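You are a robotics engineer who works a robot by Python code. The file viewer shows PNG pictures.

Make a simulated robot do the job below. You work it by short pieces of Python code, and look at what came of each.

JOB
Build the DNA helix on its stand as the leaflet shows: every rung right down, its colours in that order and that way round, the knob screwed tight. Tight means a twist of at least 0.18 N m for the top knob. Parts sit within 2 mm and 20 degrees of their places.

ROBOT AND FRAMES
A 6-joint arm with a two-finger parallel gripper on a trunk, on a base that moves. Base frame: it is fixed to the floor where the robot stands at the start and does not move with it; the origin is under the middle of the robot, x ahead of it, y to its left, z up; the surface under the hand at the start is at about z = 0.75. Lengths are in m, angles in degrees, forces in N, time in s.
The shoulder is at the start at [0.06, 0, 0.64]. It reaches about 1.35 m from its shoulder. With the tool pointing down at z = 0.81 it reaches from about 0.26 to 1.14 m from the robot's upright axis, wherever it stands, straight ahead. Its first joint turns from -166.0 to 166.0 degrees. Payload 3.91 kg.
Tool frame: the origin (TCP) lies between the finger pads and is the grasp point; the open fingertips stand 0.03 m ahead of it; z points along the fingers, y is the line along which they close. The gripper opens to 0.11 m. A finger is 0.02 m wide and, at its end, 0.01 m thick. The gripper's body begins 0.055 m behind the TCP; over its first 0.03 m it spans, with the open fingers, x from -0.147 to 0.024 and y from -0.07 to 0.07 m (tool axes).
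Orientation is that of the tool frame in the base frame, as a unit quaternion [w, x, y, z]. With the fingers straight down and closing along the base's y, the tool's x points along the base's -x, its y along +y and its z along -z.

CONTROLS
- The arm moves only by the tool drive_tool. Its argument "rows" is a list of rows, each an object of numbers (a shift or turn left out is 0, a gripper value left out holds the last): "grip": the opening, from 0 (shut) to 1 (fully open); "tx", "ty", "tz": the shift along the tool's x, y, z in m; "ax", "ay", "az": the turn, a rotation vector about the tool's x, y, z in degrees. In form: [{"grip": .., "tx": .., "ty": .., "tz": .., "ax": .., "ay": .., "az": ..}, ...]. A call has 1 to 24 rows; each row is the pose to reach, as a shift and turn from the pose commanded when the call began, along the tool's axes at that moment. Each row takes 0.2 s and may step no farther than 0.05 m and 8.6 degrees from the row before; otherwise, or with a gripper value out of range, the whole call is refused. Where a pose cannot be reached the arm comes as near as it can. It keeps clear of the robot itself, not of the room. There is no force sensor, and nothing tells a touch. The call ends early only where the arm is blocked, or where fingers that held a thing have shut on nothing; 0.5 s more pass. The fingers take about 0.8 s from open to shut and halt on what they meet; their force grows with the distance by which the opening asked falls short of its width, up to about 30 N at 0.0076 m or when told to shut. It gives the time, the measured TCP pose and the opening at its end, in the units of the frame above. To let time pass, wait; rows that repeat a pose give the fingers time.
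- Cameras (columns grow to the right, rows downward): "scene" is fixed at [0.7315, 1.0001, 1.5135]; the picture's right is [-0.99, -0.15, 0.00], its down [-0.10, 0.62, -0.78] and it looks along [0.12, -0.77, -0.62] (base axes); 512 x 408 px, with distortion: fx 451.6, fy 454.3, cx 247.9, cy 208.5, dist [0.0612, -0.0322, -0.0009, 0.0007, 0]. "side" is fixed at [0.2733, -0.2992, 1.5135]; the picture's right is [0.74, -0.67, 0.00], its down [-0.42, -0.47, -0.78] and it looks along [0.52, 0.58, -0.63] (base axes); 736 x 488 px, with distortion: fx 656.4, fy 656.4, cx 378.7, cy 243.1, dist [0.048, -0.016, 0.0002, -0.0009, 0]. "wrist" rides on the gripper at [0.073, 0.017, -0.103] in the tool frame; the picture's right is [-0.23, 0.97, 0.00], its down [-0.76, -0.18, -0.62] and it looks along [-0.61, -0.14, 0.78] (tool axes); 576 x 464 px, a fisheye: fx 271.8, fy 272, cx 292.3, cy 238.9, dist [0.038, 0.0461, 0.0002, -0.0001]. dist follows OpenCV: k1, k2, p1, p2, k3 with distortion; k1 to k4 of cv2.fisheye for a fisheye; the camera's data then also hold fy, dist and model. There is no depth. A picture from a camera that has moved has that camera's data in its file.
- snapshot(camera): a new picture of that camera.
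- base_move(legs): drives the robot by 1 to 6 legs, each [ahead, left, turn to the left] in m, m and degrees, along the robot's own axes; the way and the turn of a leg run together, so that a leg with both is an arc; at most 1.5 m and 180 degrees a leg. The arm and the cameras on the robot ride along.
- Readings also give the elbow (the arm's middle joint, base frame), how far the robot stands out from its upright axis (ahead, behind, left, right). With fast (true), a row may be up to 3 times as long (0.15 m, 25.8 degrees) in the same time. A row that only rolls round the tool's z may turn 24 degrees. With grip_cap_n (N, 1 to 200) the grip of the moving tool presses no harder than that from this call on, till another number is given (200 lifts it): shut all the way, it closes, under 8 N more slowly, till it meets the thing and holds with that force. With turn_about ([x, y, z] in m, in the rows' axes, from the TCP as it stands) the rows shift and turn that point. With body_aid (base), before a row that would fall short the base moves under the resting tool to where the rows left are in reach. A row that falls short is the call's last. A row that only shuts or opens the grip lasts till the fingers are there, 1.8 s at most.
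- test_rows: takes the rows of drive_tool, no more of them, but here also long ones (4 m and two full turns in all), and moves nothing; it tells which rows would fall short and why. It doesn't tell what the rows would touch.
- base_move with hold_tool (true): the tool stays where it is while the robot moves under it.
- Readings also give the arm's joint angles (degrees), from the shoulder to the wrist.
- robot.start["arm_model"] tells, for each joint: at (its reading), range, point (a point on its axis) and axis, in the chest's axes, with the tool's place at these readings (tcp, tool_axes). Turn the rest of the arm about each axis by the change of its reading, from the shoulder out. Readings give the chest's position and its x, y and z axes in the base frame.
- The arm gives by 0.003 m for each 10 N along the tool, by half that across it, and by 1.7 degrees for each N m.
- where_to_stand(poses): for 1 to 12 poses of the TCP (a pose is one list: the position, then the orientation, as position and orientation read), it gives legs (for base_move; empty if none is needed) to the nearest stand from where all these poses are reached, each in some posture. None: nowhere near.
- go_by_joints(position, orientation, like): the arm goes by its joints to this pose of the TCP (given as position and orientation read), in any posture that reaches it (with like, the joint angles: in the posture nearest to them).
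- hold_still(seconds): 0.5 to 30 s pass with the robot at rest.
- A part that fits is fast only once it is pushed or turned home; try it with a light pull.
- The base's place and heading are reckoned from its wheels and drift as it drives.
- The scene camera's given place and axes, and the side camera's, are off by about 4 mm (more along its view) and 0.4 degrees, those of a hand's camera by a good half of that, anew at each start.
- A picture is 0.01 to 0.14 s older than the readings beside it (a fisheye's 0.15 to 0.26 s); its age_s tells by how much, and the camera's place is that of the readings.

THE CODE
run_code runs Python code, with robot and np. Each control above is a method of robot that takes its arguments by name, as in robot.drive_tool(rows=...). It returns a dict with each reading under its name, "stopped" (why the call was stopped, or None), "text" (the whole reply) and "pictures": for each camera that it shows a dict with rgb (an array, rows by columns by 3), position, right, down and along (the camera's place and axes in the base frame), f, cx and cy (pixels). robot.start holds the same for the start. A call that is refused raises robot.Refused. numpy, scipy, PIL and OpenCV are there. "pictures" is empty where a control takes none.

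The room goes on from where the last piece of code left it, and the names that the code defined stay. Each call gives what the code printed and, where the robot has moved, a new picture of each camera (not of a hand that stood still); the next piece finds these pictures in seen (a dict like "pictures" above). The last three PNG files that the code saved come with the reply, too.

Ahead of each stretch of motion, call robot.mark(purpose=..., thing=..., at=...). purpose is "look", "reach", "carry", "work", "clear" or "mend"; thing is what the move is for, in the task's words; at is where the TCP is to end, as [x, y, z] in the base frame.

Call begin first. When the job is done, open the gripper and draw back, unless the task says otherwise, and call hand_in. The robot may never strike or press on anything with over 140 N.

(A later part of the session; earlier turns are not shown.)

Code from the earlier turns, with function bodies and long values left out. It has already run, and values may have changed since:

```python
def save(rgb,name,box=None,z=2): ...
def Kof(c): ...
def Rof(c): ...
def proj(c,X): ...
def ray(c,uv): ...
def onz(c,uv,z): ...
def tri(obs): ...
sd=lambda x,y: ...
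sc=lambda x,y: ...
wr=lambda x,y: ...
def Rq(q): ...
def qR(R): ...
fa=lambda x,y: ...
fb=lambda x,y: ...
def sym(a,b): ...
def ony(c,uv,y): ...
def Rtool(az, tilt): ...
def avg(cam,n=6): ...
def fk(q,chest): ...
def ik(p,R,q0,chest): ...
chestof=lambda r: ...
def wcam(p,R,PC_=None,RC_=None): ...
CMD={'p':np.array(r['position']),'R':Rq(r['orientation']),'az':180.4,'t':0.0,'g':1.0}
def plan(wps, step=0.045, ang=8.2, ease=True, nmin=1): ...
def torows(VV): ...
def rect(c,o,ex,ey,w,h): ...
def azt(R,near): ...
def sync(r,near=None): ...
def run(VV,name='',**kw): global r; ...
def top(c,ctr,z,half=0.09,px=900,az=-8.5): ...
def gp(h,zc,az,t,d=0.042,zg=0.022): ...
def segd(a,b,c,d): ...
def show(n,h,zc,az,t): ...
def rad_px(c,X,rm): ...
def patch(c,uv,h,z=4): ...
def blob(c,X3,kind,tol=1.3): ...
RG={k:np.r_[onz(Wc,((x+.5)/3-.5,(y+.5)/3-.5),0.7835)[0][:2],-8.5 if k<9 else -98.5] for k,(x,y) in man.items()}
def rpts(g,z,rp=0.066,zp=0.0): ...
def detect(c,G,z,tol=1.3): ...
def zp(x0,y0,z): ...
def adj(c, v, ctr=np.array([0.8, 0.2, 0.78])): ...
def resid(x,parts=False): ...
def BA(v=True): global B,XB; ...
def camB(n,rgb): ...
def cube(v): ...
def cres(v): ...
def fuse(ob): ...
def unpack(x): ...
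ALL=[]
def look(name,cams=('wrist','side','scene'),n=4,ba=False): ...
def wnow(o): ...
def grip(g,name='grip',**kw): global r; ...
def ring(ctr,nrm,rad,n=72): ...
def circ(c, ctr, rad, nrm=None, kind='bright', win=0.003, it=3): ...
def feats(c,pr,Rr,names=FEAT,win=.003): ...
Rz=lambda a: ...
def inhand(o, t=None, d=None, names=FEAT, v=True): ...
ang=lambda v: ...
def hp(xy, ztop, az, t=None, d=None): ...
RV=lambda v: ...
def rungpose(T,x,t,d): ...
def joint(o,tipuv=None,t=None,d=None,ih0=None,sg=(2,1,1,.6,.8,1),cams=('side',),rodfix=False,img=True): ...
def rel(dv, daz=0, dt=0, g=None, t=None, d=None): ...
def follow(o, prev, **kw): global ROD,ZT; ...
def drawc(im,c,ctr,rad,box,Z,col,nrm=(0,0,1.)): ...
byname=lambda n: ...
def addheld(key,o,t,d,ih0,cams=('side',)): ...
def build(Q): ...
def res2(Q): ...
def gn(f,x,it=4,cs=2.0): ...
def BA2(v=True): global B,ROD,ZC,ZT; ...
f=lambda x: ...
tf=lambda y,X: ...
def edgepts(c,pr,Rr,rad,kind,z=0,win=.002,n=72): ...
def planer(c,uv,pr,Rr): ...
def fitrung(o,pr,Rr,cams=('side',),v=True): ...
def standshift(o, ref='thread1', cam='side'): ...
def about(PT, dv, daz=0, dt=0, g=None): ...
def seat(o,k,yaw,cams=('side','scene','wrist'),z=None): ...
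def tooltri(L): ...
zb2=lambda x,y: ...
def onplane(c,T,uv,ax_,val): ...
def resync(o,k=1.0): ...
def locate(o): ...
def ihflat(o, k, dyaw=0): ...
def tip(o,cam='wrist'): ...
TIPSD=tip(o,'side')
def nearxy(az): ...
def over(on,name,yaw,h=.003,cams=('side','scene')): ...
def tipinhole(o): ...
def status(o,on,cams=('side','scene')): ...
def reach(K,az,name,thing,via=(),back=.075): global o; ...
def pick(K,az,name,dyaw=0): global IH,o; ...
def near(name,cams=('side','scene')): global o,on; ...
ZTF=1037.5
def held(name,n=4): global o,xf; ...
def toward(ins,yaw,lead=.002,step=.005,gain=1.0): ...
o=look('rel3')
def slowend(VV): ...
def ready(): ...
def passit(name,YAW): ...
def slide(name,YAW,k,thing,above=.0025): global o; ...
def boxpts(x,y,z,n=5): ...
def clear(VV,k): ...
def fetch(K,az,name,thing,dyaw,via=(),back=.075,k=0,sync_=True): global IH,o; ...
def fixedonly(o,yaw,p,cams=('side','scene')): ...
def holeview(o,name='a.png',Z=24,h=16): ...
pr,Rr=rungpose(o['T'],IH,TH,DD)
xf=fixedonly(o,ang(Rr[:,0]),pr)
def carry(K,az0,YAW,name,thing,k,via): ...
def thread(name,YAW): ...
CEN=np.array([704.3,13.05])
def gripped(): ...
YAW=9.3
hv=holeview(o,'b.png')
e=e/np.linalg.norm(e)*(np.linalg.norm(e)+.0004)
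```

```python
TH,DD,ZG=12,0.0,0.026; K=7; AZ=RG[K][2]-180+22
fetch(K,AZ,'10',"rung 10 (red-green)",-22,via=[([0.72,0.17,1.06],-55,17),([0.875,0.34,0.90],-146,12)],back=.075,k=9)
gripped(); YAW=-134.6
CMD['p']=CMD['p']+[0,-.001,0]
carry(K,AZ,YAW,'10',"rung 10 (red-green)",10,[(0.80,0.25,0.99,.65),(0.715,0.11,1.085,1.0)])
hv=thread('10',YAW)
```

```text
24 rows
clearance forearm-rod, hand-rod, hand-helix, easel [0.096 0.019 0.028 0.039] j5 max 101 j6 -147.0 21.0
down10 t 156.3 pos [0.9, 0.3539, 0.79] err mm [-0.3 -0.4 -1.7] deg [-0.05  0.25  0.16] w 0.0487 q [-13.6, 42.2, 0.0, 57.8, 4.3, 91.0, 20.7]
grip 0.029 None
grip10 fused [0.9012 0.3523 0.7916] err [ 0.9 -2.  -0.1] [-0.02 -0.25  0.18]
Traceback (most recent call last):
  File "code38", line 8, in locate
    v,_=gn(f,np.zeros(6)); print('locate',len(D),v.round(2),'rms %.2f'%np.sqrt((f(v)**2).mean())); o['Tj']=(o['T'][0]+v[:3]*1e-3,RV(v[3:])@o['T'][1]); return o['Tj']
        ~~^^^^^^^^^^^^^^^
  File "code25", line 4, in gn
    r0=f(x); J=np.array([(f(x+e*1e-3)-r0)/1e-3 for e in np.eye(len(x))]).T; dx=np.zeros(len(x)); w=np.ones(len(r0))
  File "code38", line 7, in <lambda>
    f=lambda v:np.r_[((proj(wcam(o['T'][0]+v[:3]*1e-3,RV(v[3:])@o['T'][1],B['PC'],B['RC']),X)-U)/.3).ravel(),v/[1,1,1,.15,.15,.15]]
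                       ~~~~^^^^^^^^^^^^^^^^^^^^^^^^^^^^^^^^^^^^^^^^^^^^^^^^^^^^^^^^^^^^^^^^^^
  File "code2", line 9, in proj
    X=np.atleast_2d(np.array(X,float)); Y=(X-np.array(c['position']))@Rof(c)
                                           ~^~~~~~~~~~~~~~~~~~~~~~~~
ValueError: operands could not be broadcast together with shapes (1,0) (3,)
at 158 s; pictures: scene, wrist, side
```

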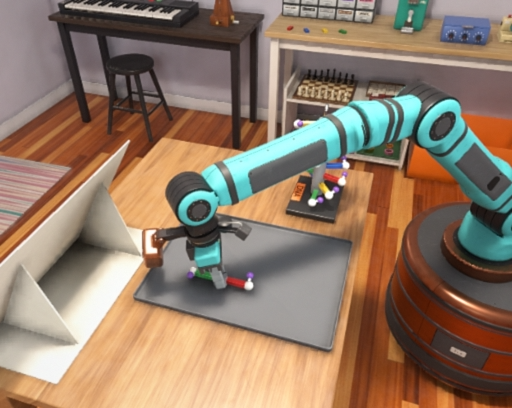

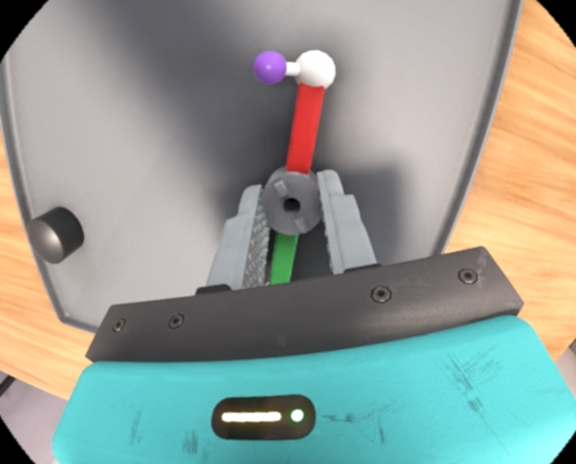

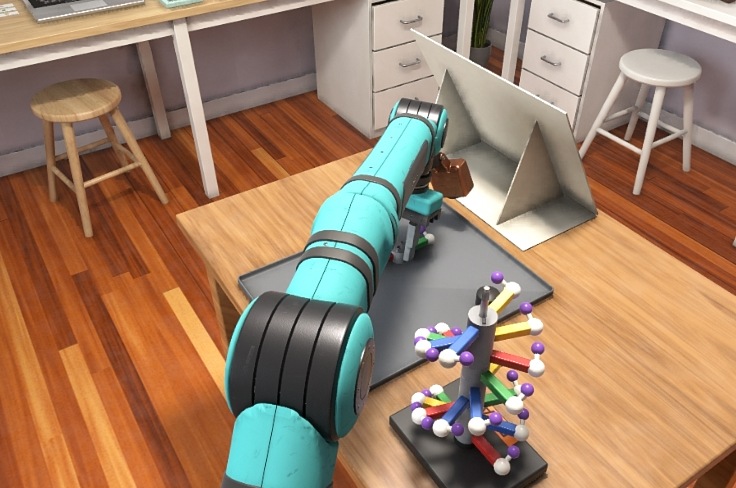

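```python
def locate(o):
    o['Tj']=(o['T'][0]+[0,.001,-.0008],o['T'][1]); return o['Tj']
IH=ihflat(o,K,-22); gripped(); YAW=-134.6; print(tip(o,'side'),TIPSD)
carry(K,AZ,YAW,'10',"rung 10 (red-green)",10,[(0.80,0.25,0.99,.65),(0.715,0.11,1.085,1.0)])
hv=thread('10',YAW)
```

```text
hub(290.9,204.1|0.4) hole(291.3,205.7|0.8) pf(269.7,67.3|1.0) wf(314.0,70.7|0.7) ih [ -1.05   0.2   -0.09  -0.03  -0.25 -22.4 ] rms 1.2
tip side (array([0.704 , 0.0124, 1.0378]), np.float64(0.0030362815392556554), np.float64(1.0))
[486.3568 287.5932] [486.362  287.5831]
15 rows
clearance forearm-rod, hand-rod, hand-helix, easel [0.097 0.024 0.058 0.045] j5 max 104 j6 -45.0 21.0
over10 t 161.8 pos [0.704, 0.0169, 1.0813] err mm [-1.8 -0.3 -0.7] deg [ 0.07 -0.06 -0.1 ] w 0.029 q [-2.4, 4.1, 0.0, 84.7, -8.3, 99.5, -44.6]
over10 fused [0.7041 0.0175 1.0816] err [-1.6  0.3 -0.5] [ 0.09 -0.08 -0.1 ]
over10 {'side': ['pf', 'hole', 'wf'], 'scene': ['pn']} off [-1.18 -0.2 ] +- [0.28 0.26] top 1067.7 inserted -6.2 yaw -134.95 res [ 0.6 -0.4 -0.4  0.3 -1.3  0.4 -0.3 -0. ] vs reading [ 0.4 -0.5 -0.3 -0.2]
thread10 t 163.2 pos [0.7055, 0.0163, 1.0588] err mm [-1.4 -1.1 -0. ] deg [0.14 0.07 0.1 ] w 0.029 q [-2.3, 4.0, 0.0, 87.2, -8.3, 97.1, -44.8]
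thread10 fused [0.7051 0.0169 1.059 ] err [-1.8 -0.5  0.2] [0.1  0.05 0.08]
thread10 {'side': ['pf', 'hole', 'wf'], 'scene': ['pn']} off [ 0.4  -0.23] +- [0.27 0.24] top 1044.9 inserted 16.6 yaw -134.27 res [ 0.3 -0.6 -0.4  1.  -1.   0.5 -0.3 -0.4] vs reading [ 1.   0.  -0.6 -0.1]
hub - tip seen mm [0.53 0.42] r 3.5 q 0.22
at 163 s; pictures: scene, wrist, side, a.png
```

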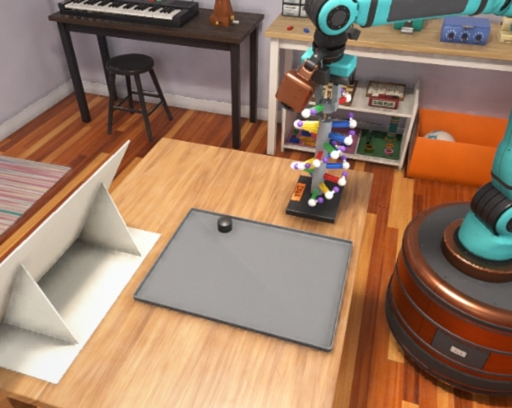

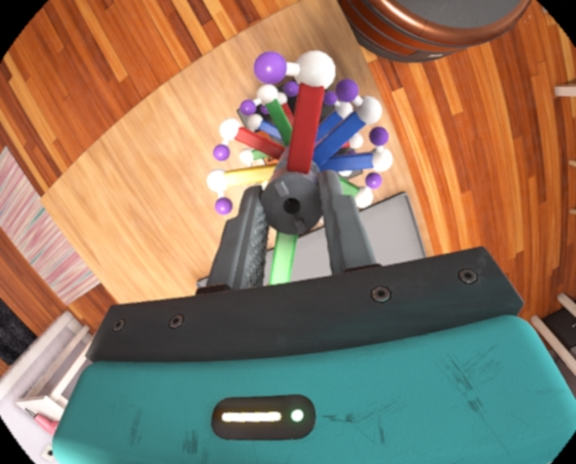

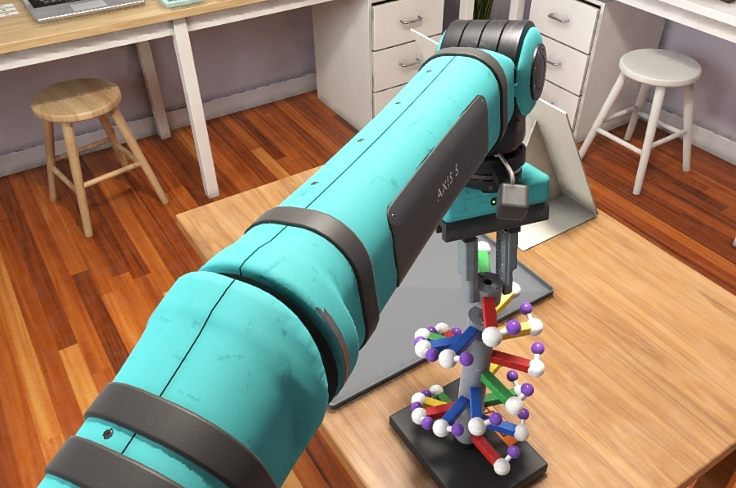

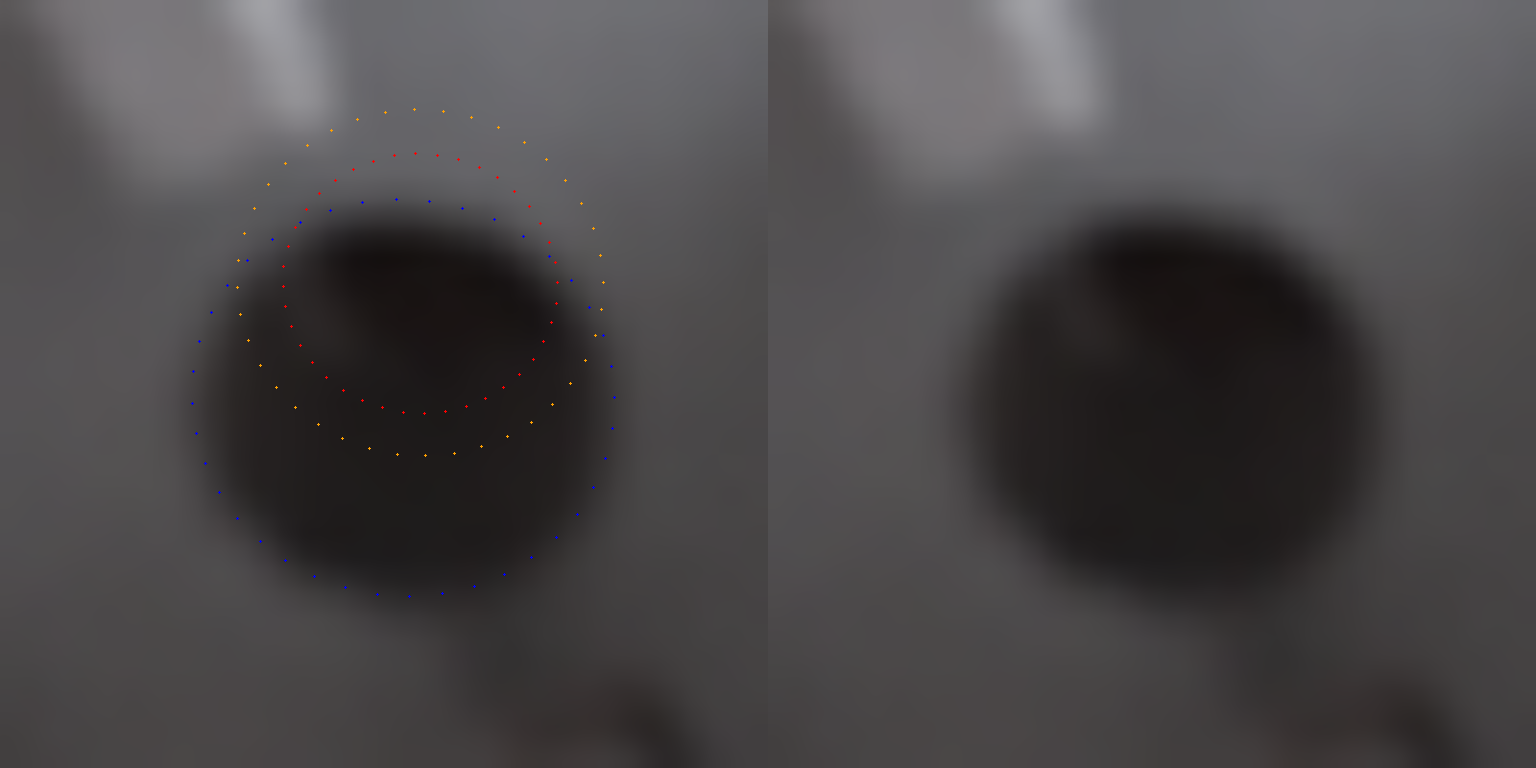

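```python
import inspect
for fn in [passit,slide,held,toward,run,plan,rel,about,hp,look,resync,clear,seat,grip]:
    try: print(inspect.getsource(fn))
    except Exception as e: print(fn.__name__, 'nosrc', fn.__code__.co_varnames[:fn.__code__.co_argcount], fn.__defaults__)
print(xf,CEN,CMD)
```

```text
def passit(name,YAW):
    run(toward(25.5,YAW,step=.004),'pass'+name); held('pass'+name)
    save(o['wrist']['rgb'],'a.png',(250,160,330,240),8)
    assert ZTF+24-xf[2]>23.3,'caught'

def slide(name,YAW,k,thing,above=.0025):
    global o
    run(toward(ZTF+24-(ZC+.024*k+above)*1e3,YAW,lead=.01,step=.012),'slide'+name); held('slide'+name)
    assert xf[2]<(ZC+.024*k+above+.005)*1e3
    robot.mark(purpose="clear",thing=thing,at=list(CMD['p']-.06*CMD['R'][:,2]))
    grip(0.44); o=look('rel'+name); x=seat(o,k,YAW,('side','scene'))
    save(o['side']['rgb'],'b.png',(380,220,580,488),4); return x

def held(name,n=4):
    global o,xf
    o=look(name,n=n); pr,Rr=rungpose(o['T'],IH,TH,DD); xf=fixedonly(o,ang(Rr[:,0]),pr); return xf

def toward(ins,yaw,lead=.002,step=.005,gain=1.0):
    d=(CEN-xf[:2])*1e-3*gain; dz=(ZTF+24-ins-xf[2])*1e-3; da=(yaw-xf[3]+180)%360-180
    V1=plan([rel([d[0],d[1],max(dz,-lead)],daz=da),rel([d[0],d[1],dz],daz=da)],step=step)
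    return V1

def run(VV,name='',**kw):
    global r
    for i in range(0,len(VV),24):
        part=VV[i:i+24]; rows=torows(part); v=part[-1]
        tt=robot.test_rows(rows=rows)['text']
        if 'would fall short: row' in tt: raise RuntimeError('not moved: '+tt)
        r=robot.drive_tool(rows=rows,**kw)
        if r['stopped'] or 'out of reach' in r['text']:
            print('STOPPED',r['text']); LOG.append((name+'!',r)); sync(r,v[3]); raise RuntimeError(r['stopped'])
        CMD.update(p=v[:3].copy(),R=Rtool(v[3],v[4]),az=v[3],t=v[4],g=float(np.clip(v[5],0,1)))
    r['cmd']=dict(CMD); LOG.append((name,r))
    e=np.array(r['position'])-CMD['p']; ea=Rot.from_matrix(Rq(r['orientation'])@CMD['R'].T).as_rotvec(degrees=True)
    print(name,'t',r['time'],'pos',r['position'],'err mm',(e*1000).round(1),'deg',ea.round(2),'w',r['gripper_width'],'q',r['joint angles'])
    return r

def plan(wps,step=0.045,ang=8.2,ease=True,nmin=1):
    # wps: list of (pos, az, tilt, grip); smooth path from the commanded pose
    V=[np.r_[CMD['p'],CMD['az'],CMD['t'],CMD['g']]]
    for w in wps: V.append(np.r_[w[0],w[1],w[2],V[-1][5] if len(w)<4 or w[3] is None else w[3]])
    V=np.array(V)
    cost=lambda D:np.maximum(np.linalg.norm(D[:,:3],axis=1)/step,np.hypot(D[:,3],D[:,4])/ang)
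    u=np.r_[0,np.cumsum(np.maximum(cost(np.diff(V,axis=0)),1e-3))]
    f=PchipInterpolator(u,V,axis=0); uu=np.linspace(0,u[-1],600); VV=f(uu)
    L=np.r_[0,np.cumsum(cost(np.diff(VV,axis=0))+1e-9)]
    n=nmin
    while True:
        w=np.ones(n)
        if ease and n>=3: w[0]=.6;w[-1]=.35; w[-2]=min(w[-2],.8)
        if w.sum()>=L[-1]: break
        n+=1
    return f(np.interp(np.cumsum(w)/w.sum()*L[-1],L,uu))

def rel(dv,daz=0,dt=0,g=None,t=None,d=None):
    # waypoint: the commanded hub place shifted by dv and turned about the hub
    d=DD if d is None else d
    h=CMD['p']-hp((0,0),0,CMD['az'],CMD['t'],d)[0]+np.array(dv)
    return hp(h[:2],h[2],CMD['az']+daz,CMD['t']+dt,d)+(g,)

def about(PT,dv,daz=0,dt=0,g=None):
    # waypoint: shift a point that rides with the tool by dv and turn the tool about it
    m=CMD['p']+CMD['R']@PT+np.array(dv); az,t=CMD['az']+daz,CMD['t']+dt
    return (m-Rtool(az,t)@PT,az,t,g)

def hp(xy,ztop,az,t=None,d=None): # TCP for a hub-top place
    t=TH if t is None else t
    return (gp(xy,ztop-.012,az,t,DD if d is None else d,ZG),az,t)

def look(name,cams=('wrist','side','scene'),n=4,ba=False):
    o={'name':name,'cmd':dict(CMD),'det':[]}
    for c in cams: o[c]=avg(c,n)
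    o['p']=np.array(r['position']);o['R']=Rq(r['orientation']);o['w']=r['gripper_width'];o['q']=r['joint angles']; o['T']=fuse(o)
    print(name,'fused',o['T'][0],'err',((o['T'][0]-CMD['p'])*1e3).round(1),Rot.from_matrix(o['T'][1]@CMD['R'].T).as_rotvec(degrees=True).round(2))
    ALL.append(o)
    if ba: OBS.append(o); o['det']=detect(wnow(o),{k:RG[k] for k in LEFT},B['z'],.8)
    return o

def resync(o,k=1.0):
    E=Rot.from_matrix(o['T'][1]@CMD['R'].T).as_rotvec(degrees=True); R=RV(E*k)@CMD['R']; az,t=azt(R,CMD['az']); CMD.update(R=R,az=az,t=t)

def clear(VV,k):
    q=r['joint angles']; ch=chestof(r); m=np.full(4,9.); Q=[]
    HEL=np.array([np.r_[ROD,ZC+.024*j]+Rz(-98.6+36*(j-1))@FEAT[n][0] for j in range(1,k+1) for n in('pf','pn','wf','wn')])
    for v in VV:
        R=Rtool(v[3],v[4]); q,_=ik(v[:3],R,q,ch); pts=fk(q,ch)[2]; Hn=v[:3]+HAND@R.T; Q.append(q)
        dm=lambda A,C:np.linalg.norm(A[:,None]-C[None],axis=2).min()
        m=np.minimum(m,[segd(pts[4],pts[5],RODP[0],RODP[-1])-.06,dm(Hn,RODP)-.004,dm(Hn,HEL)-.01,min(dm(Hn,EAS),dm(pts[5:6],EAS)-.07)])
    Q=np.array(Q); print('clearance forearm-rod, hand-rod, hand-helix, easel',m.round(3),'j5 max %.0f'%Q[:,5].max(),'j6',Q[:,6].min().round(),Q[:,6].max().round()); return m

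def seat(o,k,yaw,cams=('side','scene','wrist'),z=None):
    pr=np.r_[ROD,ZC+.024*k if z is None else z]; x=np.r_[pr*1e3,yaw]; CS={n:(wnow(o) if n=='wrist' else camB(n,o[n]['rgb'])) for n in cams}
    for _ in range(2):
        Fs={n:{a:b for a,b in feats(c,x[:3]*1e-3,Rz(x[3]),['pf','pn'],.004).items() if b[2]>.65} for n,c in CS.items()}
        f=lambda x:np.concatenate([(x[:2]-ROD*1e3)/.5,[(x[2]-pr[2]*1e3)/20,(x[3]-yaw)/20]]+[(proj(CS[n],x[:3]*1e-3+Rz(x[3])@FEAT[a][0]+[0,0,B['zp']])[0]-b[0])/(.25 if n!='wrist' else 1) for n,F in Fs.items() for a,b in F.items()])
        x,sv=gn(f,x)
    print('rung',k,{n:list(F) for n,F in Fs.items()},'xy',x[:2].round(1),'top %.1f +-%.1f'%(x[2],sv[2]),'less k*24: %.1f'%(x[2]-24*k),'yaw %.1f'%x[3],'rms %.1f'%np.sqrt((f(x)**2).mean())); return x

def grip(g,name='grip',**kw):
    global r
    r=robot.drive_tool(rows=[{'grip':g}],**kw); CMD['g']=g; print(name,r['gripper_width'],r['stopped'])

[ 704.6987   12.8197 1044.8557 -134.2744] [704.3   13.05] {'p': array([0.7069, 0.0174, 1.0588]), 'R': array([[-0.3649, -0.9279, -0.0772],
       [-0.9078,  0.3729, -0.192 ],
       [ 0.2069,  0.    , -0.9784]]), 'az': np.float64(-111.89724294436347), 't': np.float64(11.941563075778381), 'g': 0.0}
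at 163 s; pictures: none, as the robot has not moved
```

```python
robot.mark(purpose="carry",thing="rung 10 (red-green)",at=list(CMD['p']+[0,0,-.022]))
xf[:2]=CEN+[0.35,-0.15]; passit('10',YAW)
```

```text
pass10 t 164.1 pos [0.7062, 0.0177, 1.0533] err mm [-0.4  0.2  3.4] deg [-0.14 -0.01 -0.07] w 0.029 q [-2.4, 4.1, 0.0, 87.7, -8.4, 96.7, -44.2]
pass10 fused [0.7059 0.0177 1.0543] err [-0.7  0.2  4.3] [-0.09 -0.03 -0.02]
pass10 {'side': ['pf', 'hole', 'wf'], 'scene': ['pn']} off [0.4  0.23] +- [0.27 0.25] top 1040.2 inserted 21.3 yaw -134.67 res [ 0.3 -0.6 -0.5  1.  -1.   0.5 -0.5 -0.3] vs reading [ 0.3 -0.3 -0.6 -0. ]
Traceback (most recent call last):
  File "code82", line 2, in <module>
    xf[:2]=CEN+[0.35,-0.15]; passit('10',YAW)
                             ~~~~~~^^^^^^^^^^
  File "code60", line 5, in passit
    assert ZTF+24-xf[2]>23.3,'caught'
           ^^^^^^^^^^^^^^^^^
AssertionError: caught
at 164 s; pictures: scene, wrist, side, a.png
```

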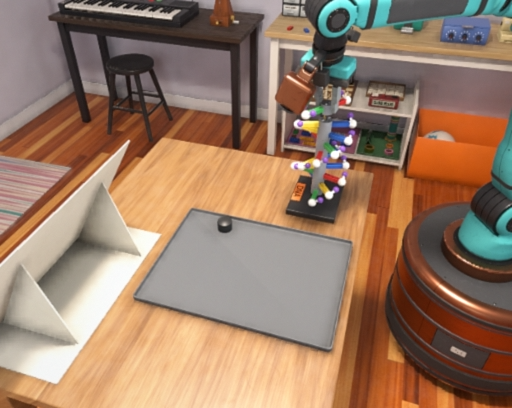

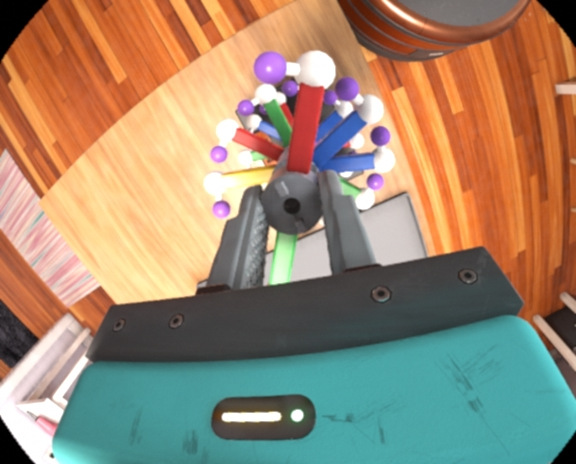

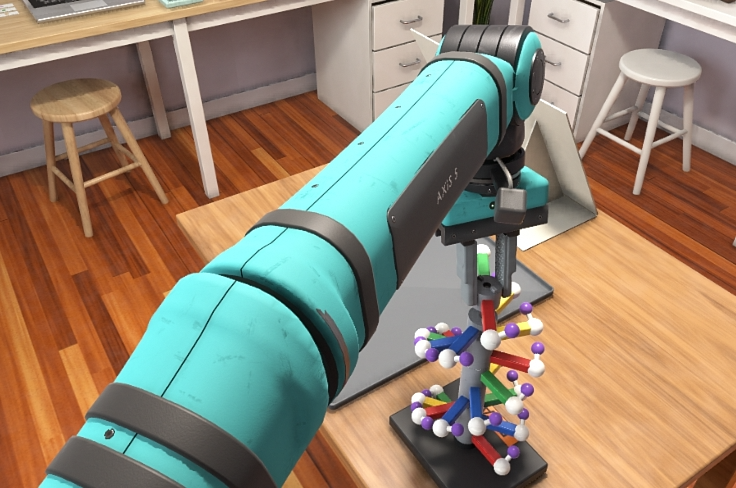

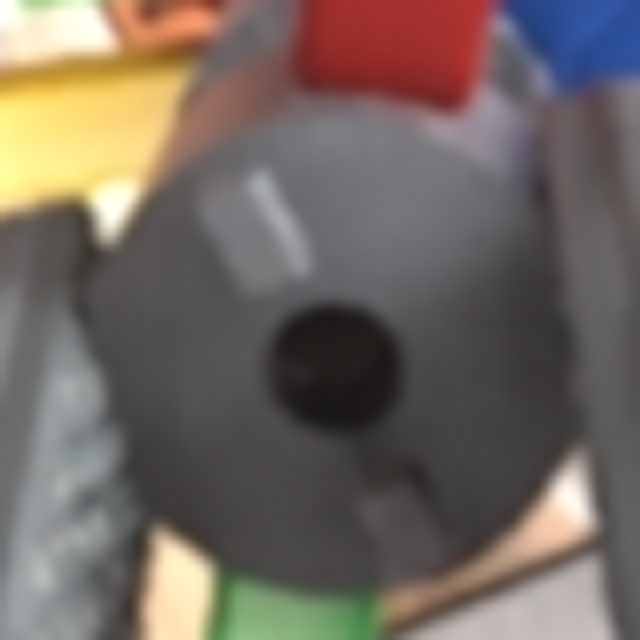

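```python
print([a['name'] for a in ALL][-40:])
import cv2
from PIL import Image
o=look('caught10',n=16)
print(standshift(o,byname('grip10')))
def enh(rgb,box=(276,190,308,222),z=16,hi=90):
    a=np.array(rgb,float)[box[1]:box[3],box[0]:box[2]]
    a=cv2.resize(a,None,fx=z,fy=z,interpolation=cv2.INTER_CUBIC)
    return (np.clip(a/hi,0,1)**.8*255).astype(np.uint8)
Image.fromarray(np.hstack([enh(o['wrist']['rgb']),enh(o['wrist']['rgb'],hi=45)])).save('a.png')
try: print(holeview(o))
except Exception as e: print(e)
pr,Rr=rungpose(o['T'],IH,TH,DD); xf=fixedonly(o,ang(Rr[:,0]),pr)
```

```text
['thread4', 'pass4', 'slide4', 'rel4', 'grip5', 'over5', 'thread5', 'pass5', 'slide5', 'rel5', 'grip6', 'over6', 'thread6', 'pass6', 'slide6', 'rel6', 'grip7', 'over7', 'thread7', 'pass7', 'slide7', 'rel7', 'grip8', 'over8', 'thread8', 'pass8', 'slide8', 'rel8', 'grip9', 'over9', 'thread9', 'pass9', 'pass9b', 'pass9c', 'slide9', 'rel9', 'grip10', 'over10', 'thread10', 'pass10']
caught10 fused [0.7059 0.0177 1.0543] err [-0.7  0.2  4.3] [-0.09 -0.03 -0.02]
Traceback (most recent call last):
  File "code83", line 5, in <module>
    print(standshift(o,byname('grip10')))
          ~~~~~~~~~~^^^^^^^^^^^^^^^^^^^^
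  File "code32", line 17, in standshift
    c0=camB(cam,byname(ref)[cam]['rgb']); c1=camB(cam,o[cam]['rgb'])
                ~~~~~~^^^^^
  File "code24", line 2, in <lambda>
    byname=lambda n:[a for a in ALL+OBS if a['name']==n][-1]
                    ~~~~~~~~~~~~~~~~~~~~~~~~~~~~~~~~~~~~^^^^
IndexError: list index out of range
at 164 s; pictures: none, as the robot has not moved
```

```python
print(standshift(o,'grip10'))
def enh(rgb,box=(276,190,308,222),z=16,hi=90):
    a=np.array(rgb,float)[box[1]:box[3],box[0]:box[2]]
    a=cv2.resize(a,None,fx=z,fy=z,interpolation=cv2.INTER_CUBIC)
    return (np.clip(a/hi,0,1)**.8*255).astype(np.uint8)
Image.fromarray(np.hstack([enh(o['wrist']['rgb']),enh(o['wrist']['rgb'],hi=45)])).save('a.png')
try: print(holeview(o))
except Exception as e: print(e)
pr,Rr=rungpose(o['T'],IH,TH,DD); xf=fixedonly(o,ang(Rr[:,0]),pr)
for n in ['over10','thread10','pass10']: print(n,byname(n)['T'][0],byname(n)['p'],byname(n)['q'],byname(n)['cmd']['p'])
```

```text
stand shift mm [-0.27  0.06] turn -0.21
None
'fx'
caught10 {'side': ['pf', 'hole', 'wf'], 'scene': ['pn']} off [0.38 0.24] +- [0.27 0.25] top 1040.2 inserted 21.3 yaw -134.64 res [ 0.3 -0.6 -0.6  1.  -1.   0.5 -0.6 -0.4] vs reading [ 0.3 -0.3 -0.6  0. ]
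over10 [0.7041 0.0175 1.0816] [0.704  0.0169 1.0813] [-2.4, 4.1, 0.0, 84.7, -8.3, 99.5, -44.6] [0.7058 0.0172 1.082 ]
thread10 [0.7051 0.0169 1.059 ] [0.7055 0.0163 1.0588] [-2.3, 4.0, 0.0, 87.2, -8.3, 97.1, -44.8] [0.7069 0.0174 1.0588]
pass10 [0.7059 0.0177 1.0543] [0.7062 0.0177 1.0533] [-2.4, 4.1, 0.0, 87.7, -8.4, 96.7, -44.2] [0.7066 0.0175 1.0499]
at 164 s; pictures: a.png
```

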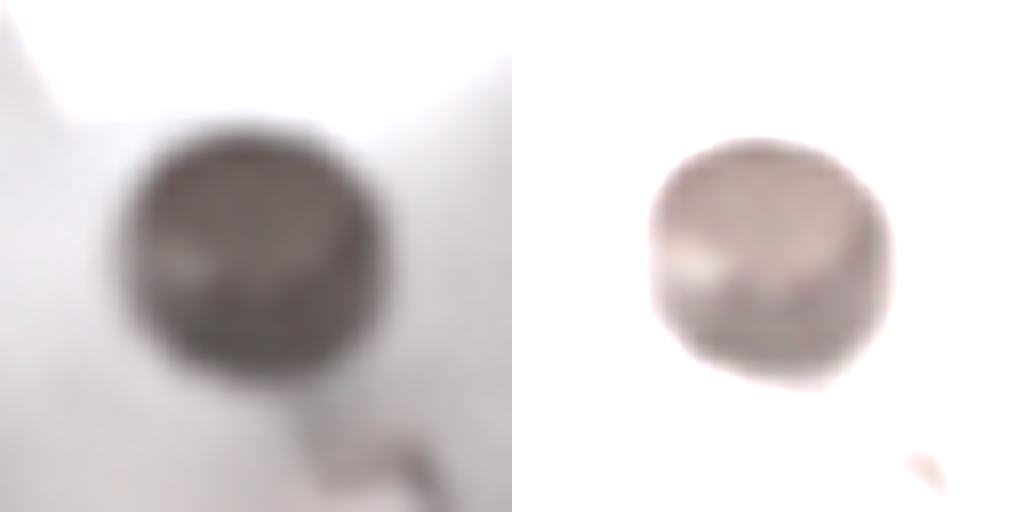

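```python
o['fx']=xf
c=wnow(o); pr,Rr=rungpose(o['T'],IH,TH,DD); tp=pr-[0,0,(xf[2]-ZTF)*1e-3]
print('pred hole px',proj(c,pr),'tip px',proj(c,tp))
fh=circ(c,pr,.0043,[0,0,1],'dark',.0012); print('hole',fh, (fh[0]-pr)*1e3)
box=(276,190,308,222);Z=24
im=enh(o['wrist']['rgb'],box,Z,hi=60); im2=im.copy()
h=fh[0]; tp=h-[0,0,(xf[2]-ZTF)*1e-3]
drawc(im,c,h,fh[1],box,Z,(0,0,255)); drawc(im,c,tp,.003,box,Z,(255,0,0)); drawc(im,c,tp,.004,box,Z,(255,160,0))
for d,col in (([.002,0,0],(255,0,0)),([0,.002,0],(0,160,0))):
    a=((proj(c,h)[0]-box[:2]+.5)*Z).astype(int); b=((proj(c,h+d)[0]-box[:2]+.5)*Z).astype(int); cv2.arrowedLine(im,tuple(a),tuple(b),col,2)
save(np.hstack([im,im2]),'a.png',z=1)
print('hub axis',Rr[:,2])
for n in ['thread9','pass9','pass9b','pass9c','slide9','pass8','pass7','pass6','pass5','thread5','slide5','pass4']:
    a=byname(n); print(n,a.get('fx'))
```

```text
pred hole px [[291.3001 205.1692]] tip px [[291.5787 203.3855]]
hole (array([0.7045, 0.0138, 1.0407]), np.float64(0.004272219558523234), np.float64(1.0)) [0.0877 0.2255 0.    ]
hub axis [0.002  0.0039 1.    ]
thread9 [ 704.8727   13.5347 1045.9124    9.3009]
pass9 [ 704.6228   13.1506 1040.4362    9.1192]
pass9b [ 703.6195   13.372  1040.3879    9.333 ]
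pass9c [ 704.2      12.75   1036.6444    9.6364]
slide9 [705.1233  12.803  999.0466   9.6602]
pass8 [ 704.146    13.2565 1035.7962  -26.5733]
pass7 [ 703.8483   12.5775 1035.0642  -62.9434]
pass6 [ 704.4685   13.323  1035.9053  -98.8813]
pass5 [ 704.1685   13.3855 1034.5164 -134.5865]
thread5 [ 704.1      12.3    1044.7009 -134.2987]
slide5 [ 704.0727   11.8293  905.3003 -134.7706]
pass4 [ 704.5066   13.576  1036.3254    9.675 ]
at 164 s; pictures: a.png
```

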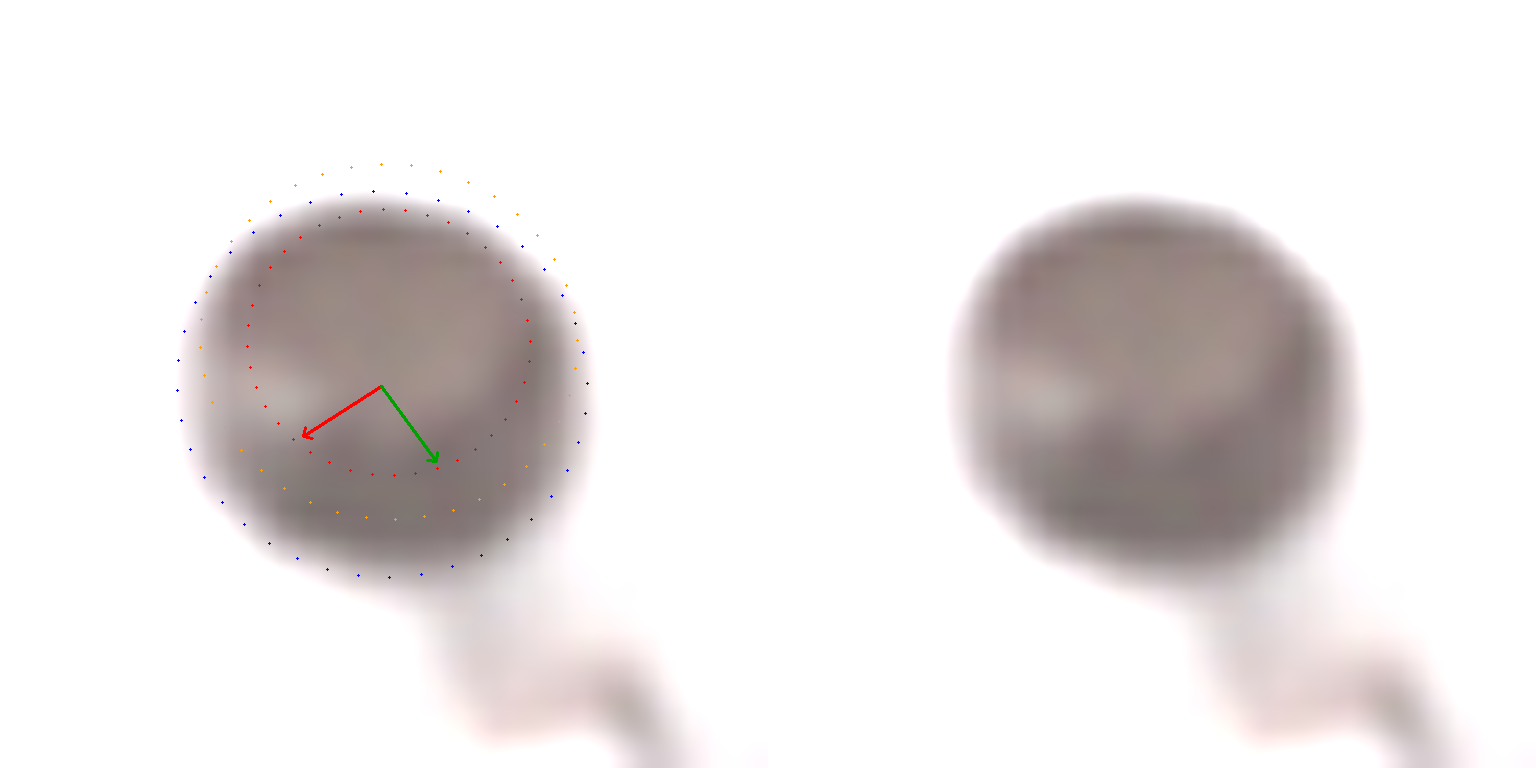

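```python
V=plan([rel([-.0001,-.0003,.0032]),rel([-.0003,-.0010,.0032]),rel([-.0003,-.0010,0])],step=.003)
run(V,'pass10b'); held('pass10b',n=8)
Image.fromarray(np.hstack([enh(o['wrist']['rgb'],hi=200),enh(o['wrist']['rgb'],hi=60)])).save('a.png')
```

```text
pass10b t 165.2 pos [0.7053, 0.0157, 1.0491] err mm [-1.  -0.8 -0.8] deg [ 0.05  0.12 -0.09] w 0.029 q [-2.2, 4.0, 0.0, 88.1, -8.1, 96.4, -44.3]
pass10b fused [0.706  0.0167 1.0497] err [-0.2  0.2 -0.3] [ 0.06  0.12 -0.08]
pass10b {'side': ['pf', 'hole', 'wf'], 'scene': ['pn']} off [ 0.55 -0.48] +- [0.29 0.27] top 1035.6 inserted 25.9 yaw -134.50 res [ 0.2 -0.4  0.1  0.9 -1.3  0.8 -0.2 -0.1] vs reading [ 0.3 -0.1 -0.5  0.2]
at 165 s; pictures: scene, wrist, side, a.png
```

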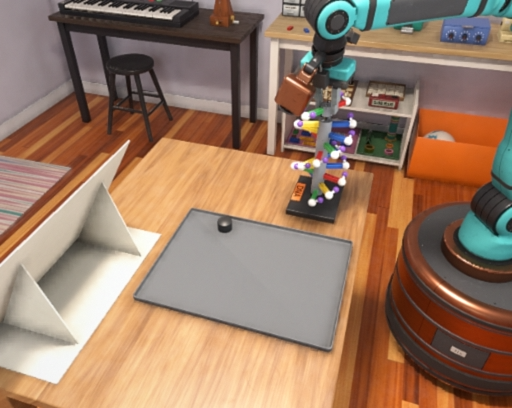

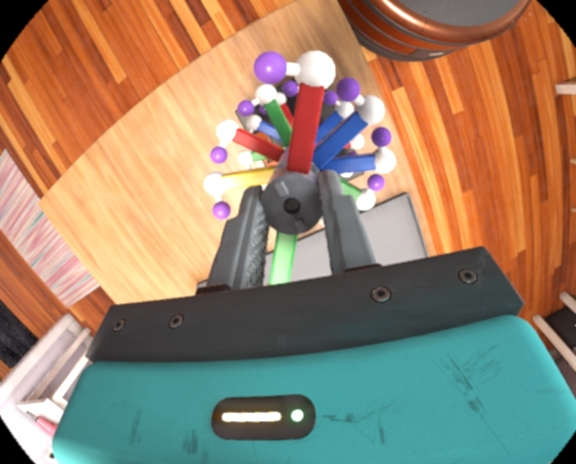

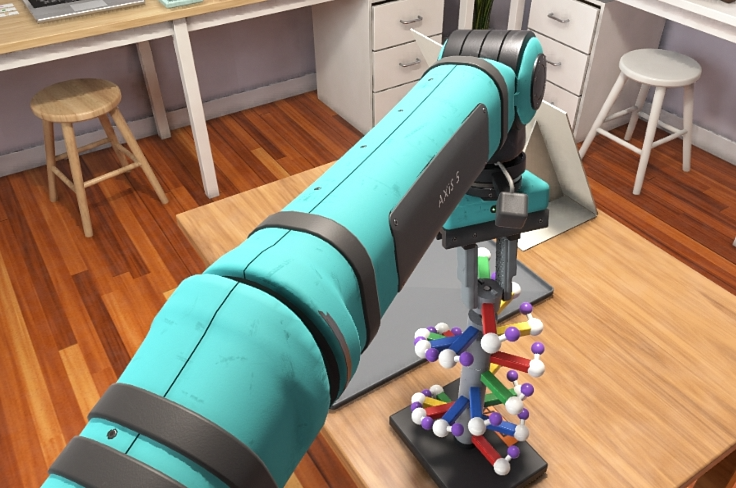

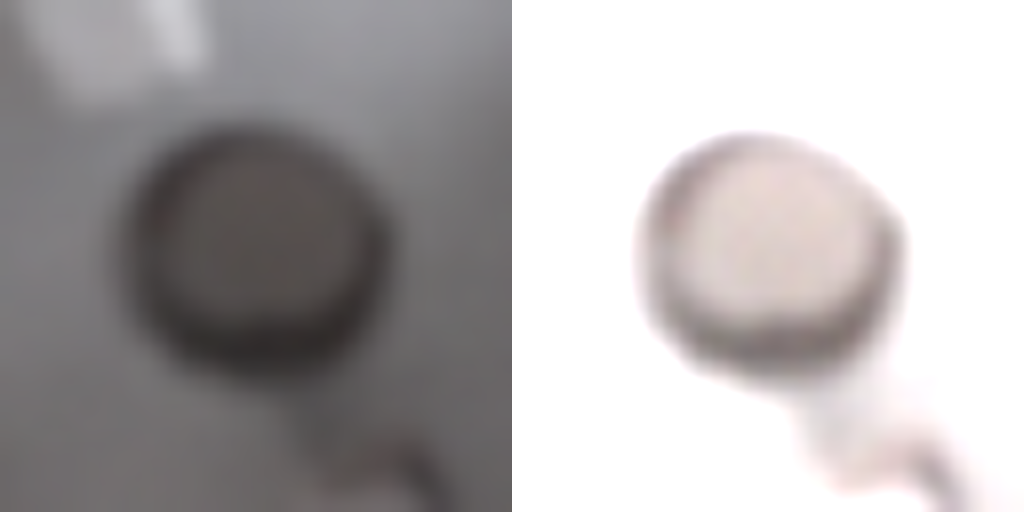

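```python
xf[:2]=CEN+[0.2,-0.1]
x=slide('10',YAW,10,"rung 10 (red-green)",above=.0012)
save(o['side']['rgb'],'a.png',(455,265,525,335),12)
print(standshift(o,'grip10'))
```

```text
slide10 t 165.9 pos [0.7055, 0.0158, 1.0365] err mm [-0.6 -0.8 -0.2] deg [0.05 0.12 0.01] w 0.029 q [-2.2, 4.0, 0.0, 89.6, -8.2, 94.9, -44.1]
slide10 fused [0.7056 0.0168 1.0365] err [-0.5  0.2 -0.2] [ 0.07  0.12 -0.03]
slide10 {'side': ['pf', 'wf'], 'scene': ['pn']} off [-0.   -0.65] +- [0.29 0.28] top 1022.6 inserted 38.9 yaw -134.52 res [ 0.3 -0.2 -1.6  0.8 -0.3  0.1] vs reading [ 0.2 -0.3 -0.4  0.2]
grip 0.049 None
rel10 fused [0.706  0.0148 1.0364] err [-0.1 -1.8 -0.3] [ 0.03  0.2  -0.02]
rung 10 {'side': ['pf'], 'scene': ['pn']} xy [704.3  12.8] top 1020.3 +-0.4 less k*24: 780.3 yaw -134.5 rms 0.4
stand shift mm [-0.27  0.05] turn -0.20
None
at 166 s; pictures: scene, wrist, side, b.png, a.png
```

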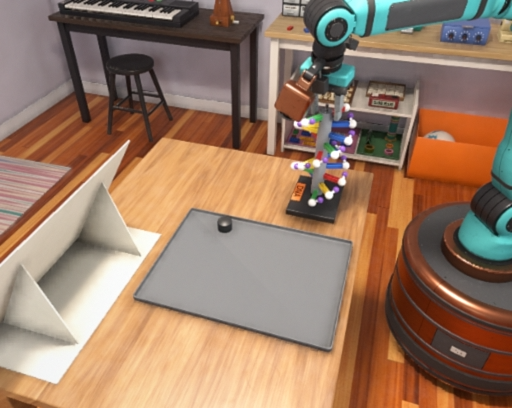

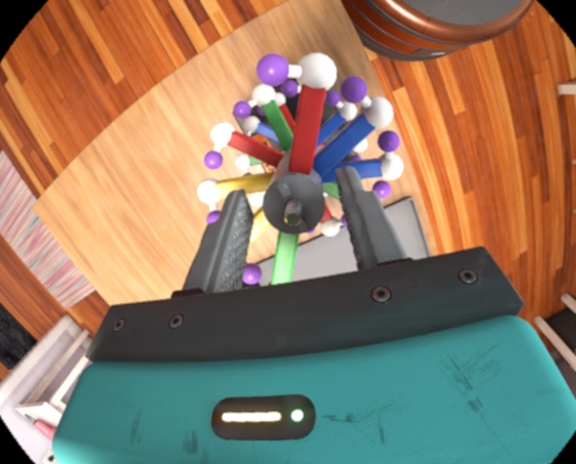

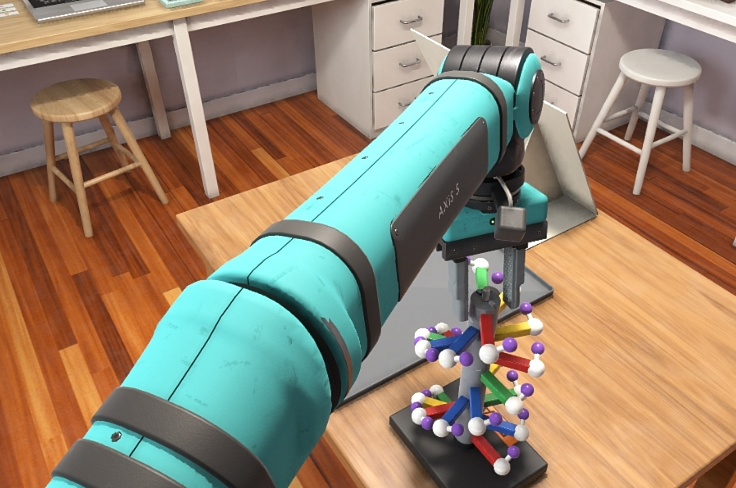

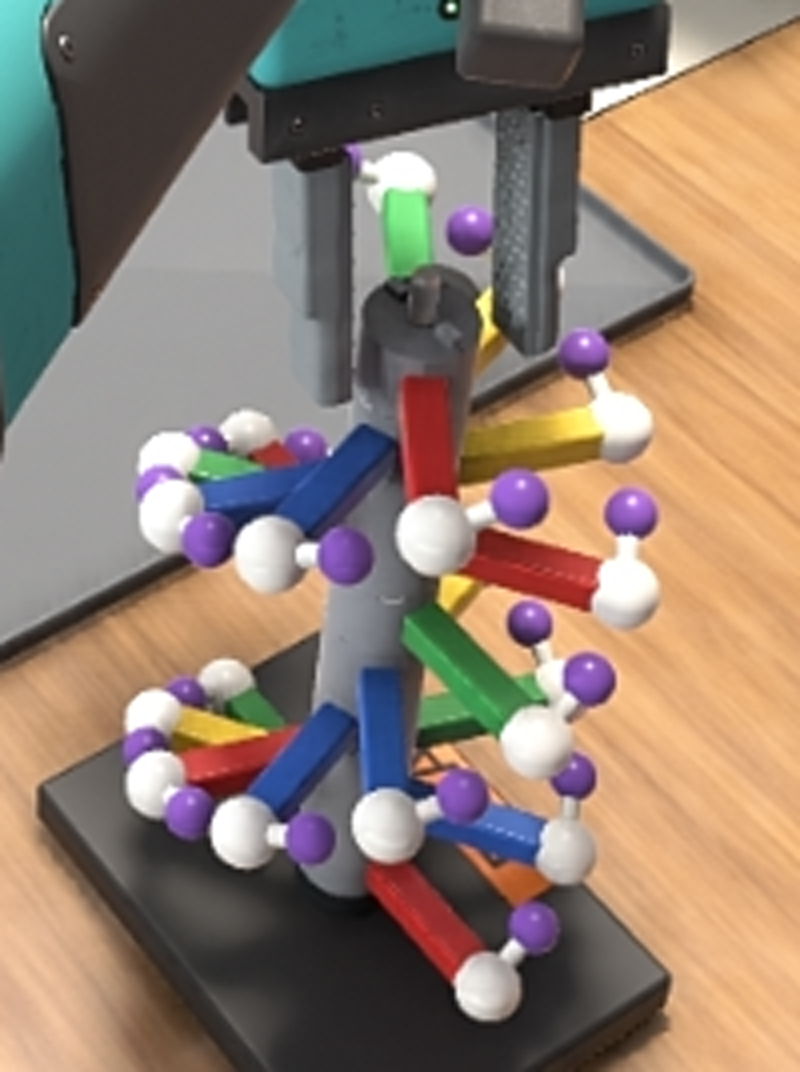

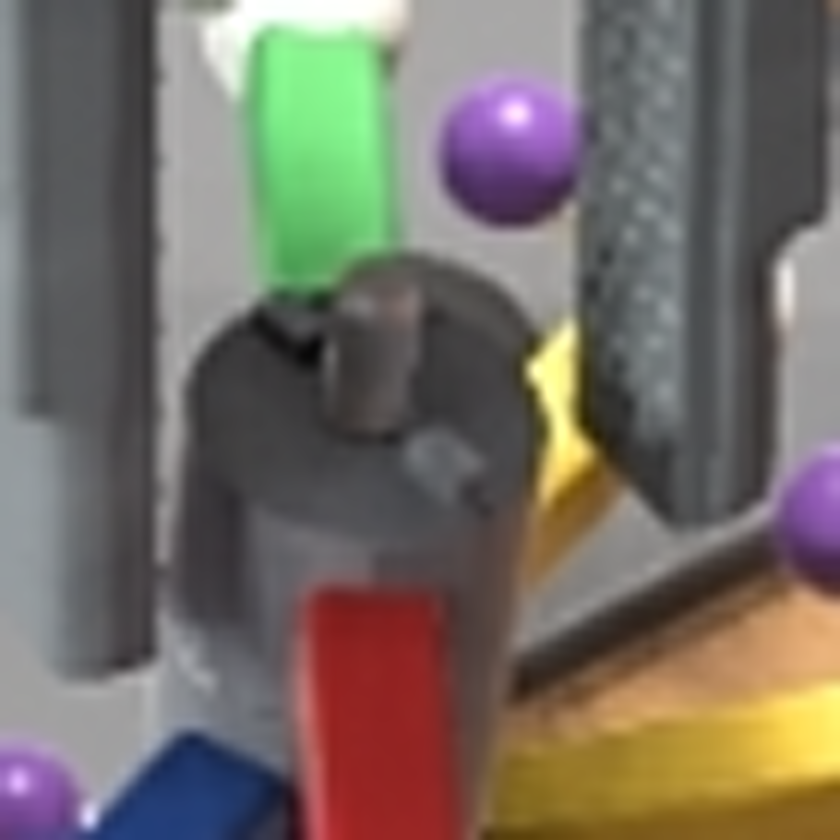

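```python
K0=np.array([.923,.171,.763])
tiles=[]
for a in ALL:
    if not(a['name'].startswith('grip') or a['name'].startswith('pre')): continue
    c=wnow(a); u=proj(c,K0)[0]; d=np.linalg.norm(K0-np.array(c['position']))
    print(a['name'],u.round(),round(d,3))
    if 30<u[0]<546 and 30<u[1]<434:
        u=u.round().astype(int); t=cv2.resize(np.ascontiguousarray(a['wrist']['rgb'][u[1]-30:u[1]+30,u[0]-30:u[0]+30]),None,fx=5,fy=5,interpolation=cv2.INTER_CUBIC).astype(np.uint8)
        cv2.putText(t,a['name'],(4,16),0,.6,(255,0,0),2); tiles.append(t)
while len(tiles)%5: tiles.append(np.zeros_like(tiles[0]))
save(np.vstack([np.hstack(tiles[i:i+5]) for i in range(0,len(tiles),5)]),'a.png',z=1)
tiles=[]
for a in ALL:
    if not(a['name'].startswith('grip') or a['name'].startswith('pre')): continue
    c=camB('side',a['side']['rgb']); u=proj(c,K0)[0].round().astype(int)
    t=cv2.resize(np.ascontiguousarray(a['side']['rgb'][u[1]-20:u[1]+20,u[0]-20:u[0]+20]),None,fx=7,fy=7,interpolation=cv2.INTER_CUBIC).astype(np.uint8)
    cv2.putText(t,a['name'],(4,16),0,.6,(255,0,0),2); tiles.append(t)
for nm,a in (('side',robot.start['pictures']),('scene',robot.start['pictures']),('scene',o)):
    c=camB(nm,a[nm]['rgb']); u=proj(c,K0)[0].round().astype(int)
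    t=cv2.resize(np.ascontiguousarray(a[nm]['rgb'][u[1]-20:u[1]+20,u[0]-20:u[0]+20]),None,fx=7,fy=7,interpolation=cv2.INTER_CUBIC).astype(np.uint8); tiles.append(t)
while len(tiles)%5: tiles.append(np.zeros_like(tiles[0]))
save(np.vstack([np.hstack(tiles[i:i+5]) for i in range(0,len(tiles),5)]),'b.png',z=1)
```

```text
grip1 [ 222. -147.] 0.291
pre2 [429. -74.] 0.369
grip2 [449. -86.] 0.332
pre3 [578.  69.] 0.299
grip3 [616.  86.] 0.277
grip4 [242. -61.] 0.296
grip5 [ 53. 368.] 0.378
grip6 [363.  17.] 0.18
grip7 [384.  82.] 0.161
grip8 [ 331. -167.] 0.282
grip9 [442.  21.] 0.181
grip10 [ 57. 227.] 0.245
at 166 s; pictures: a.png, b.png
```

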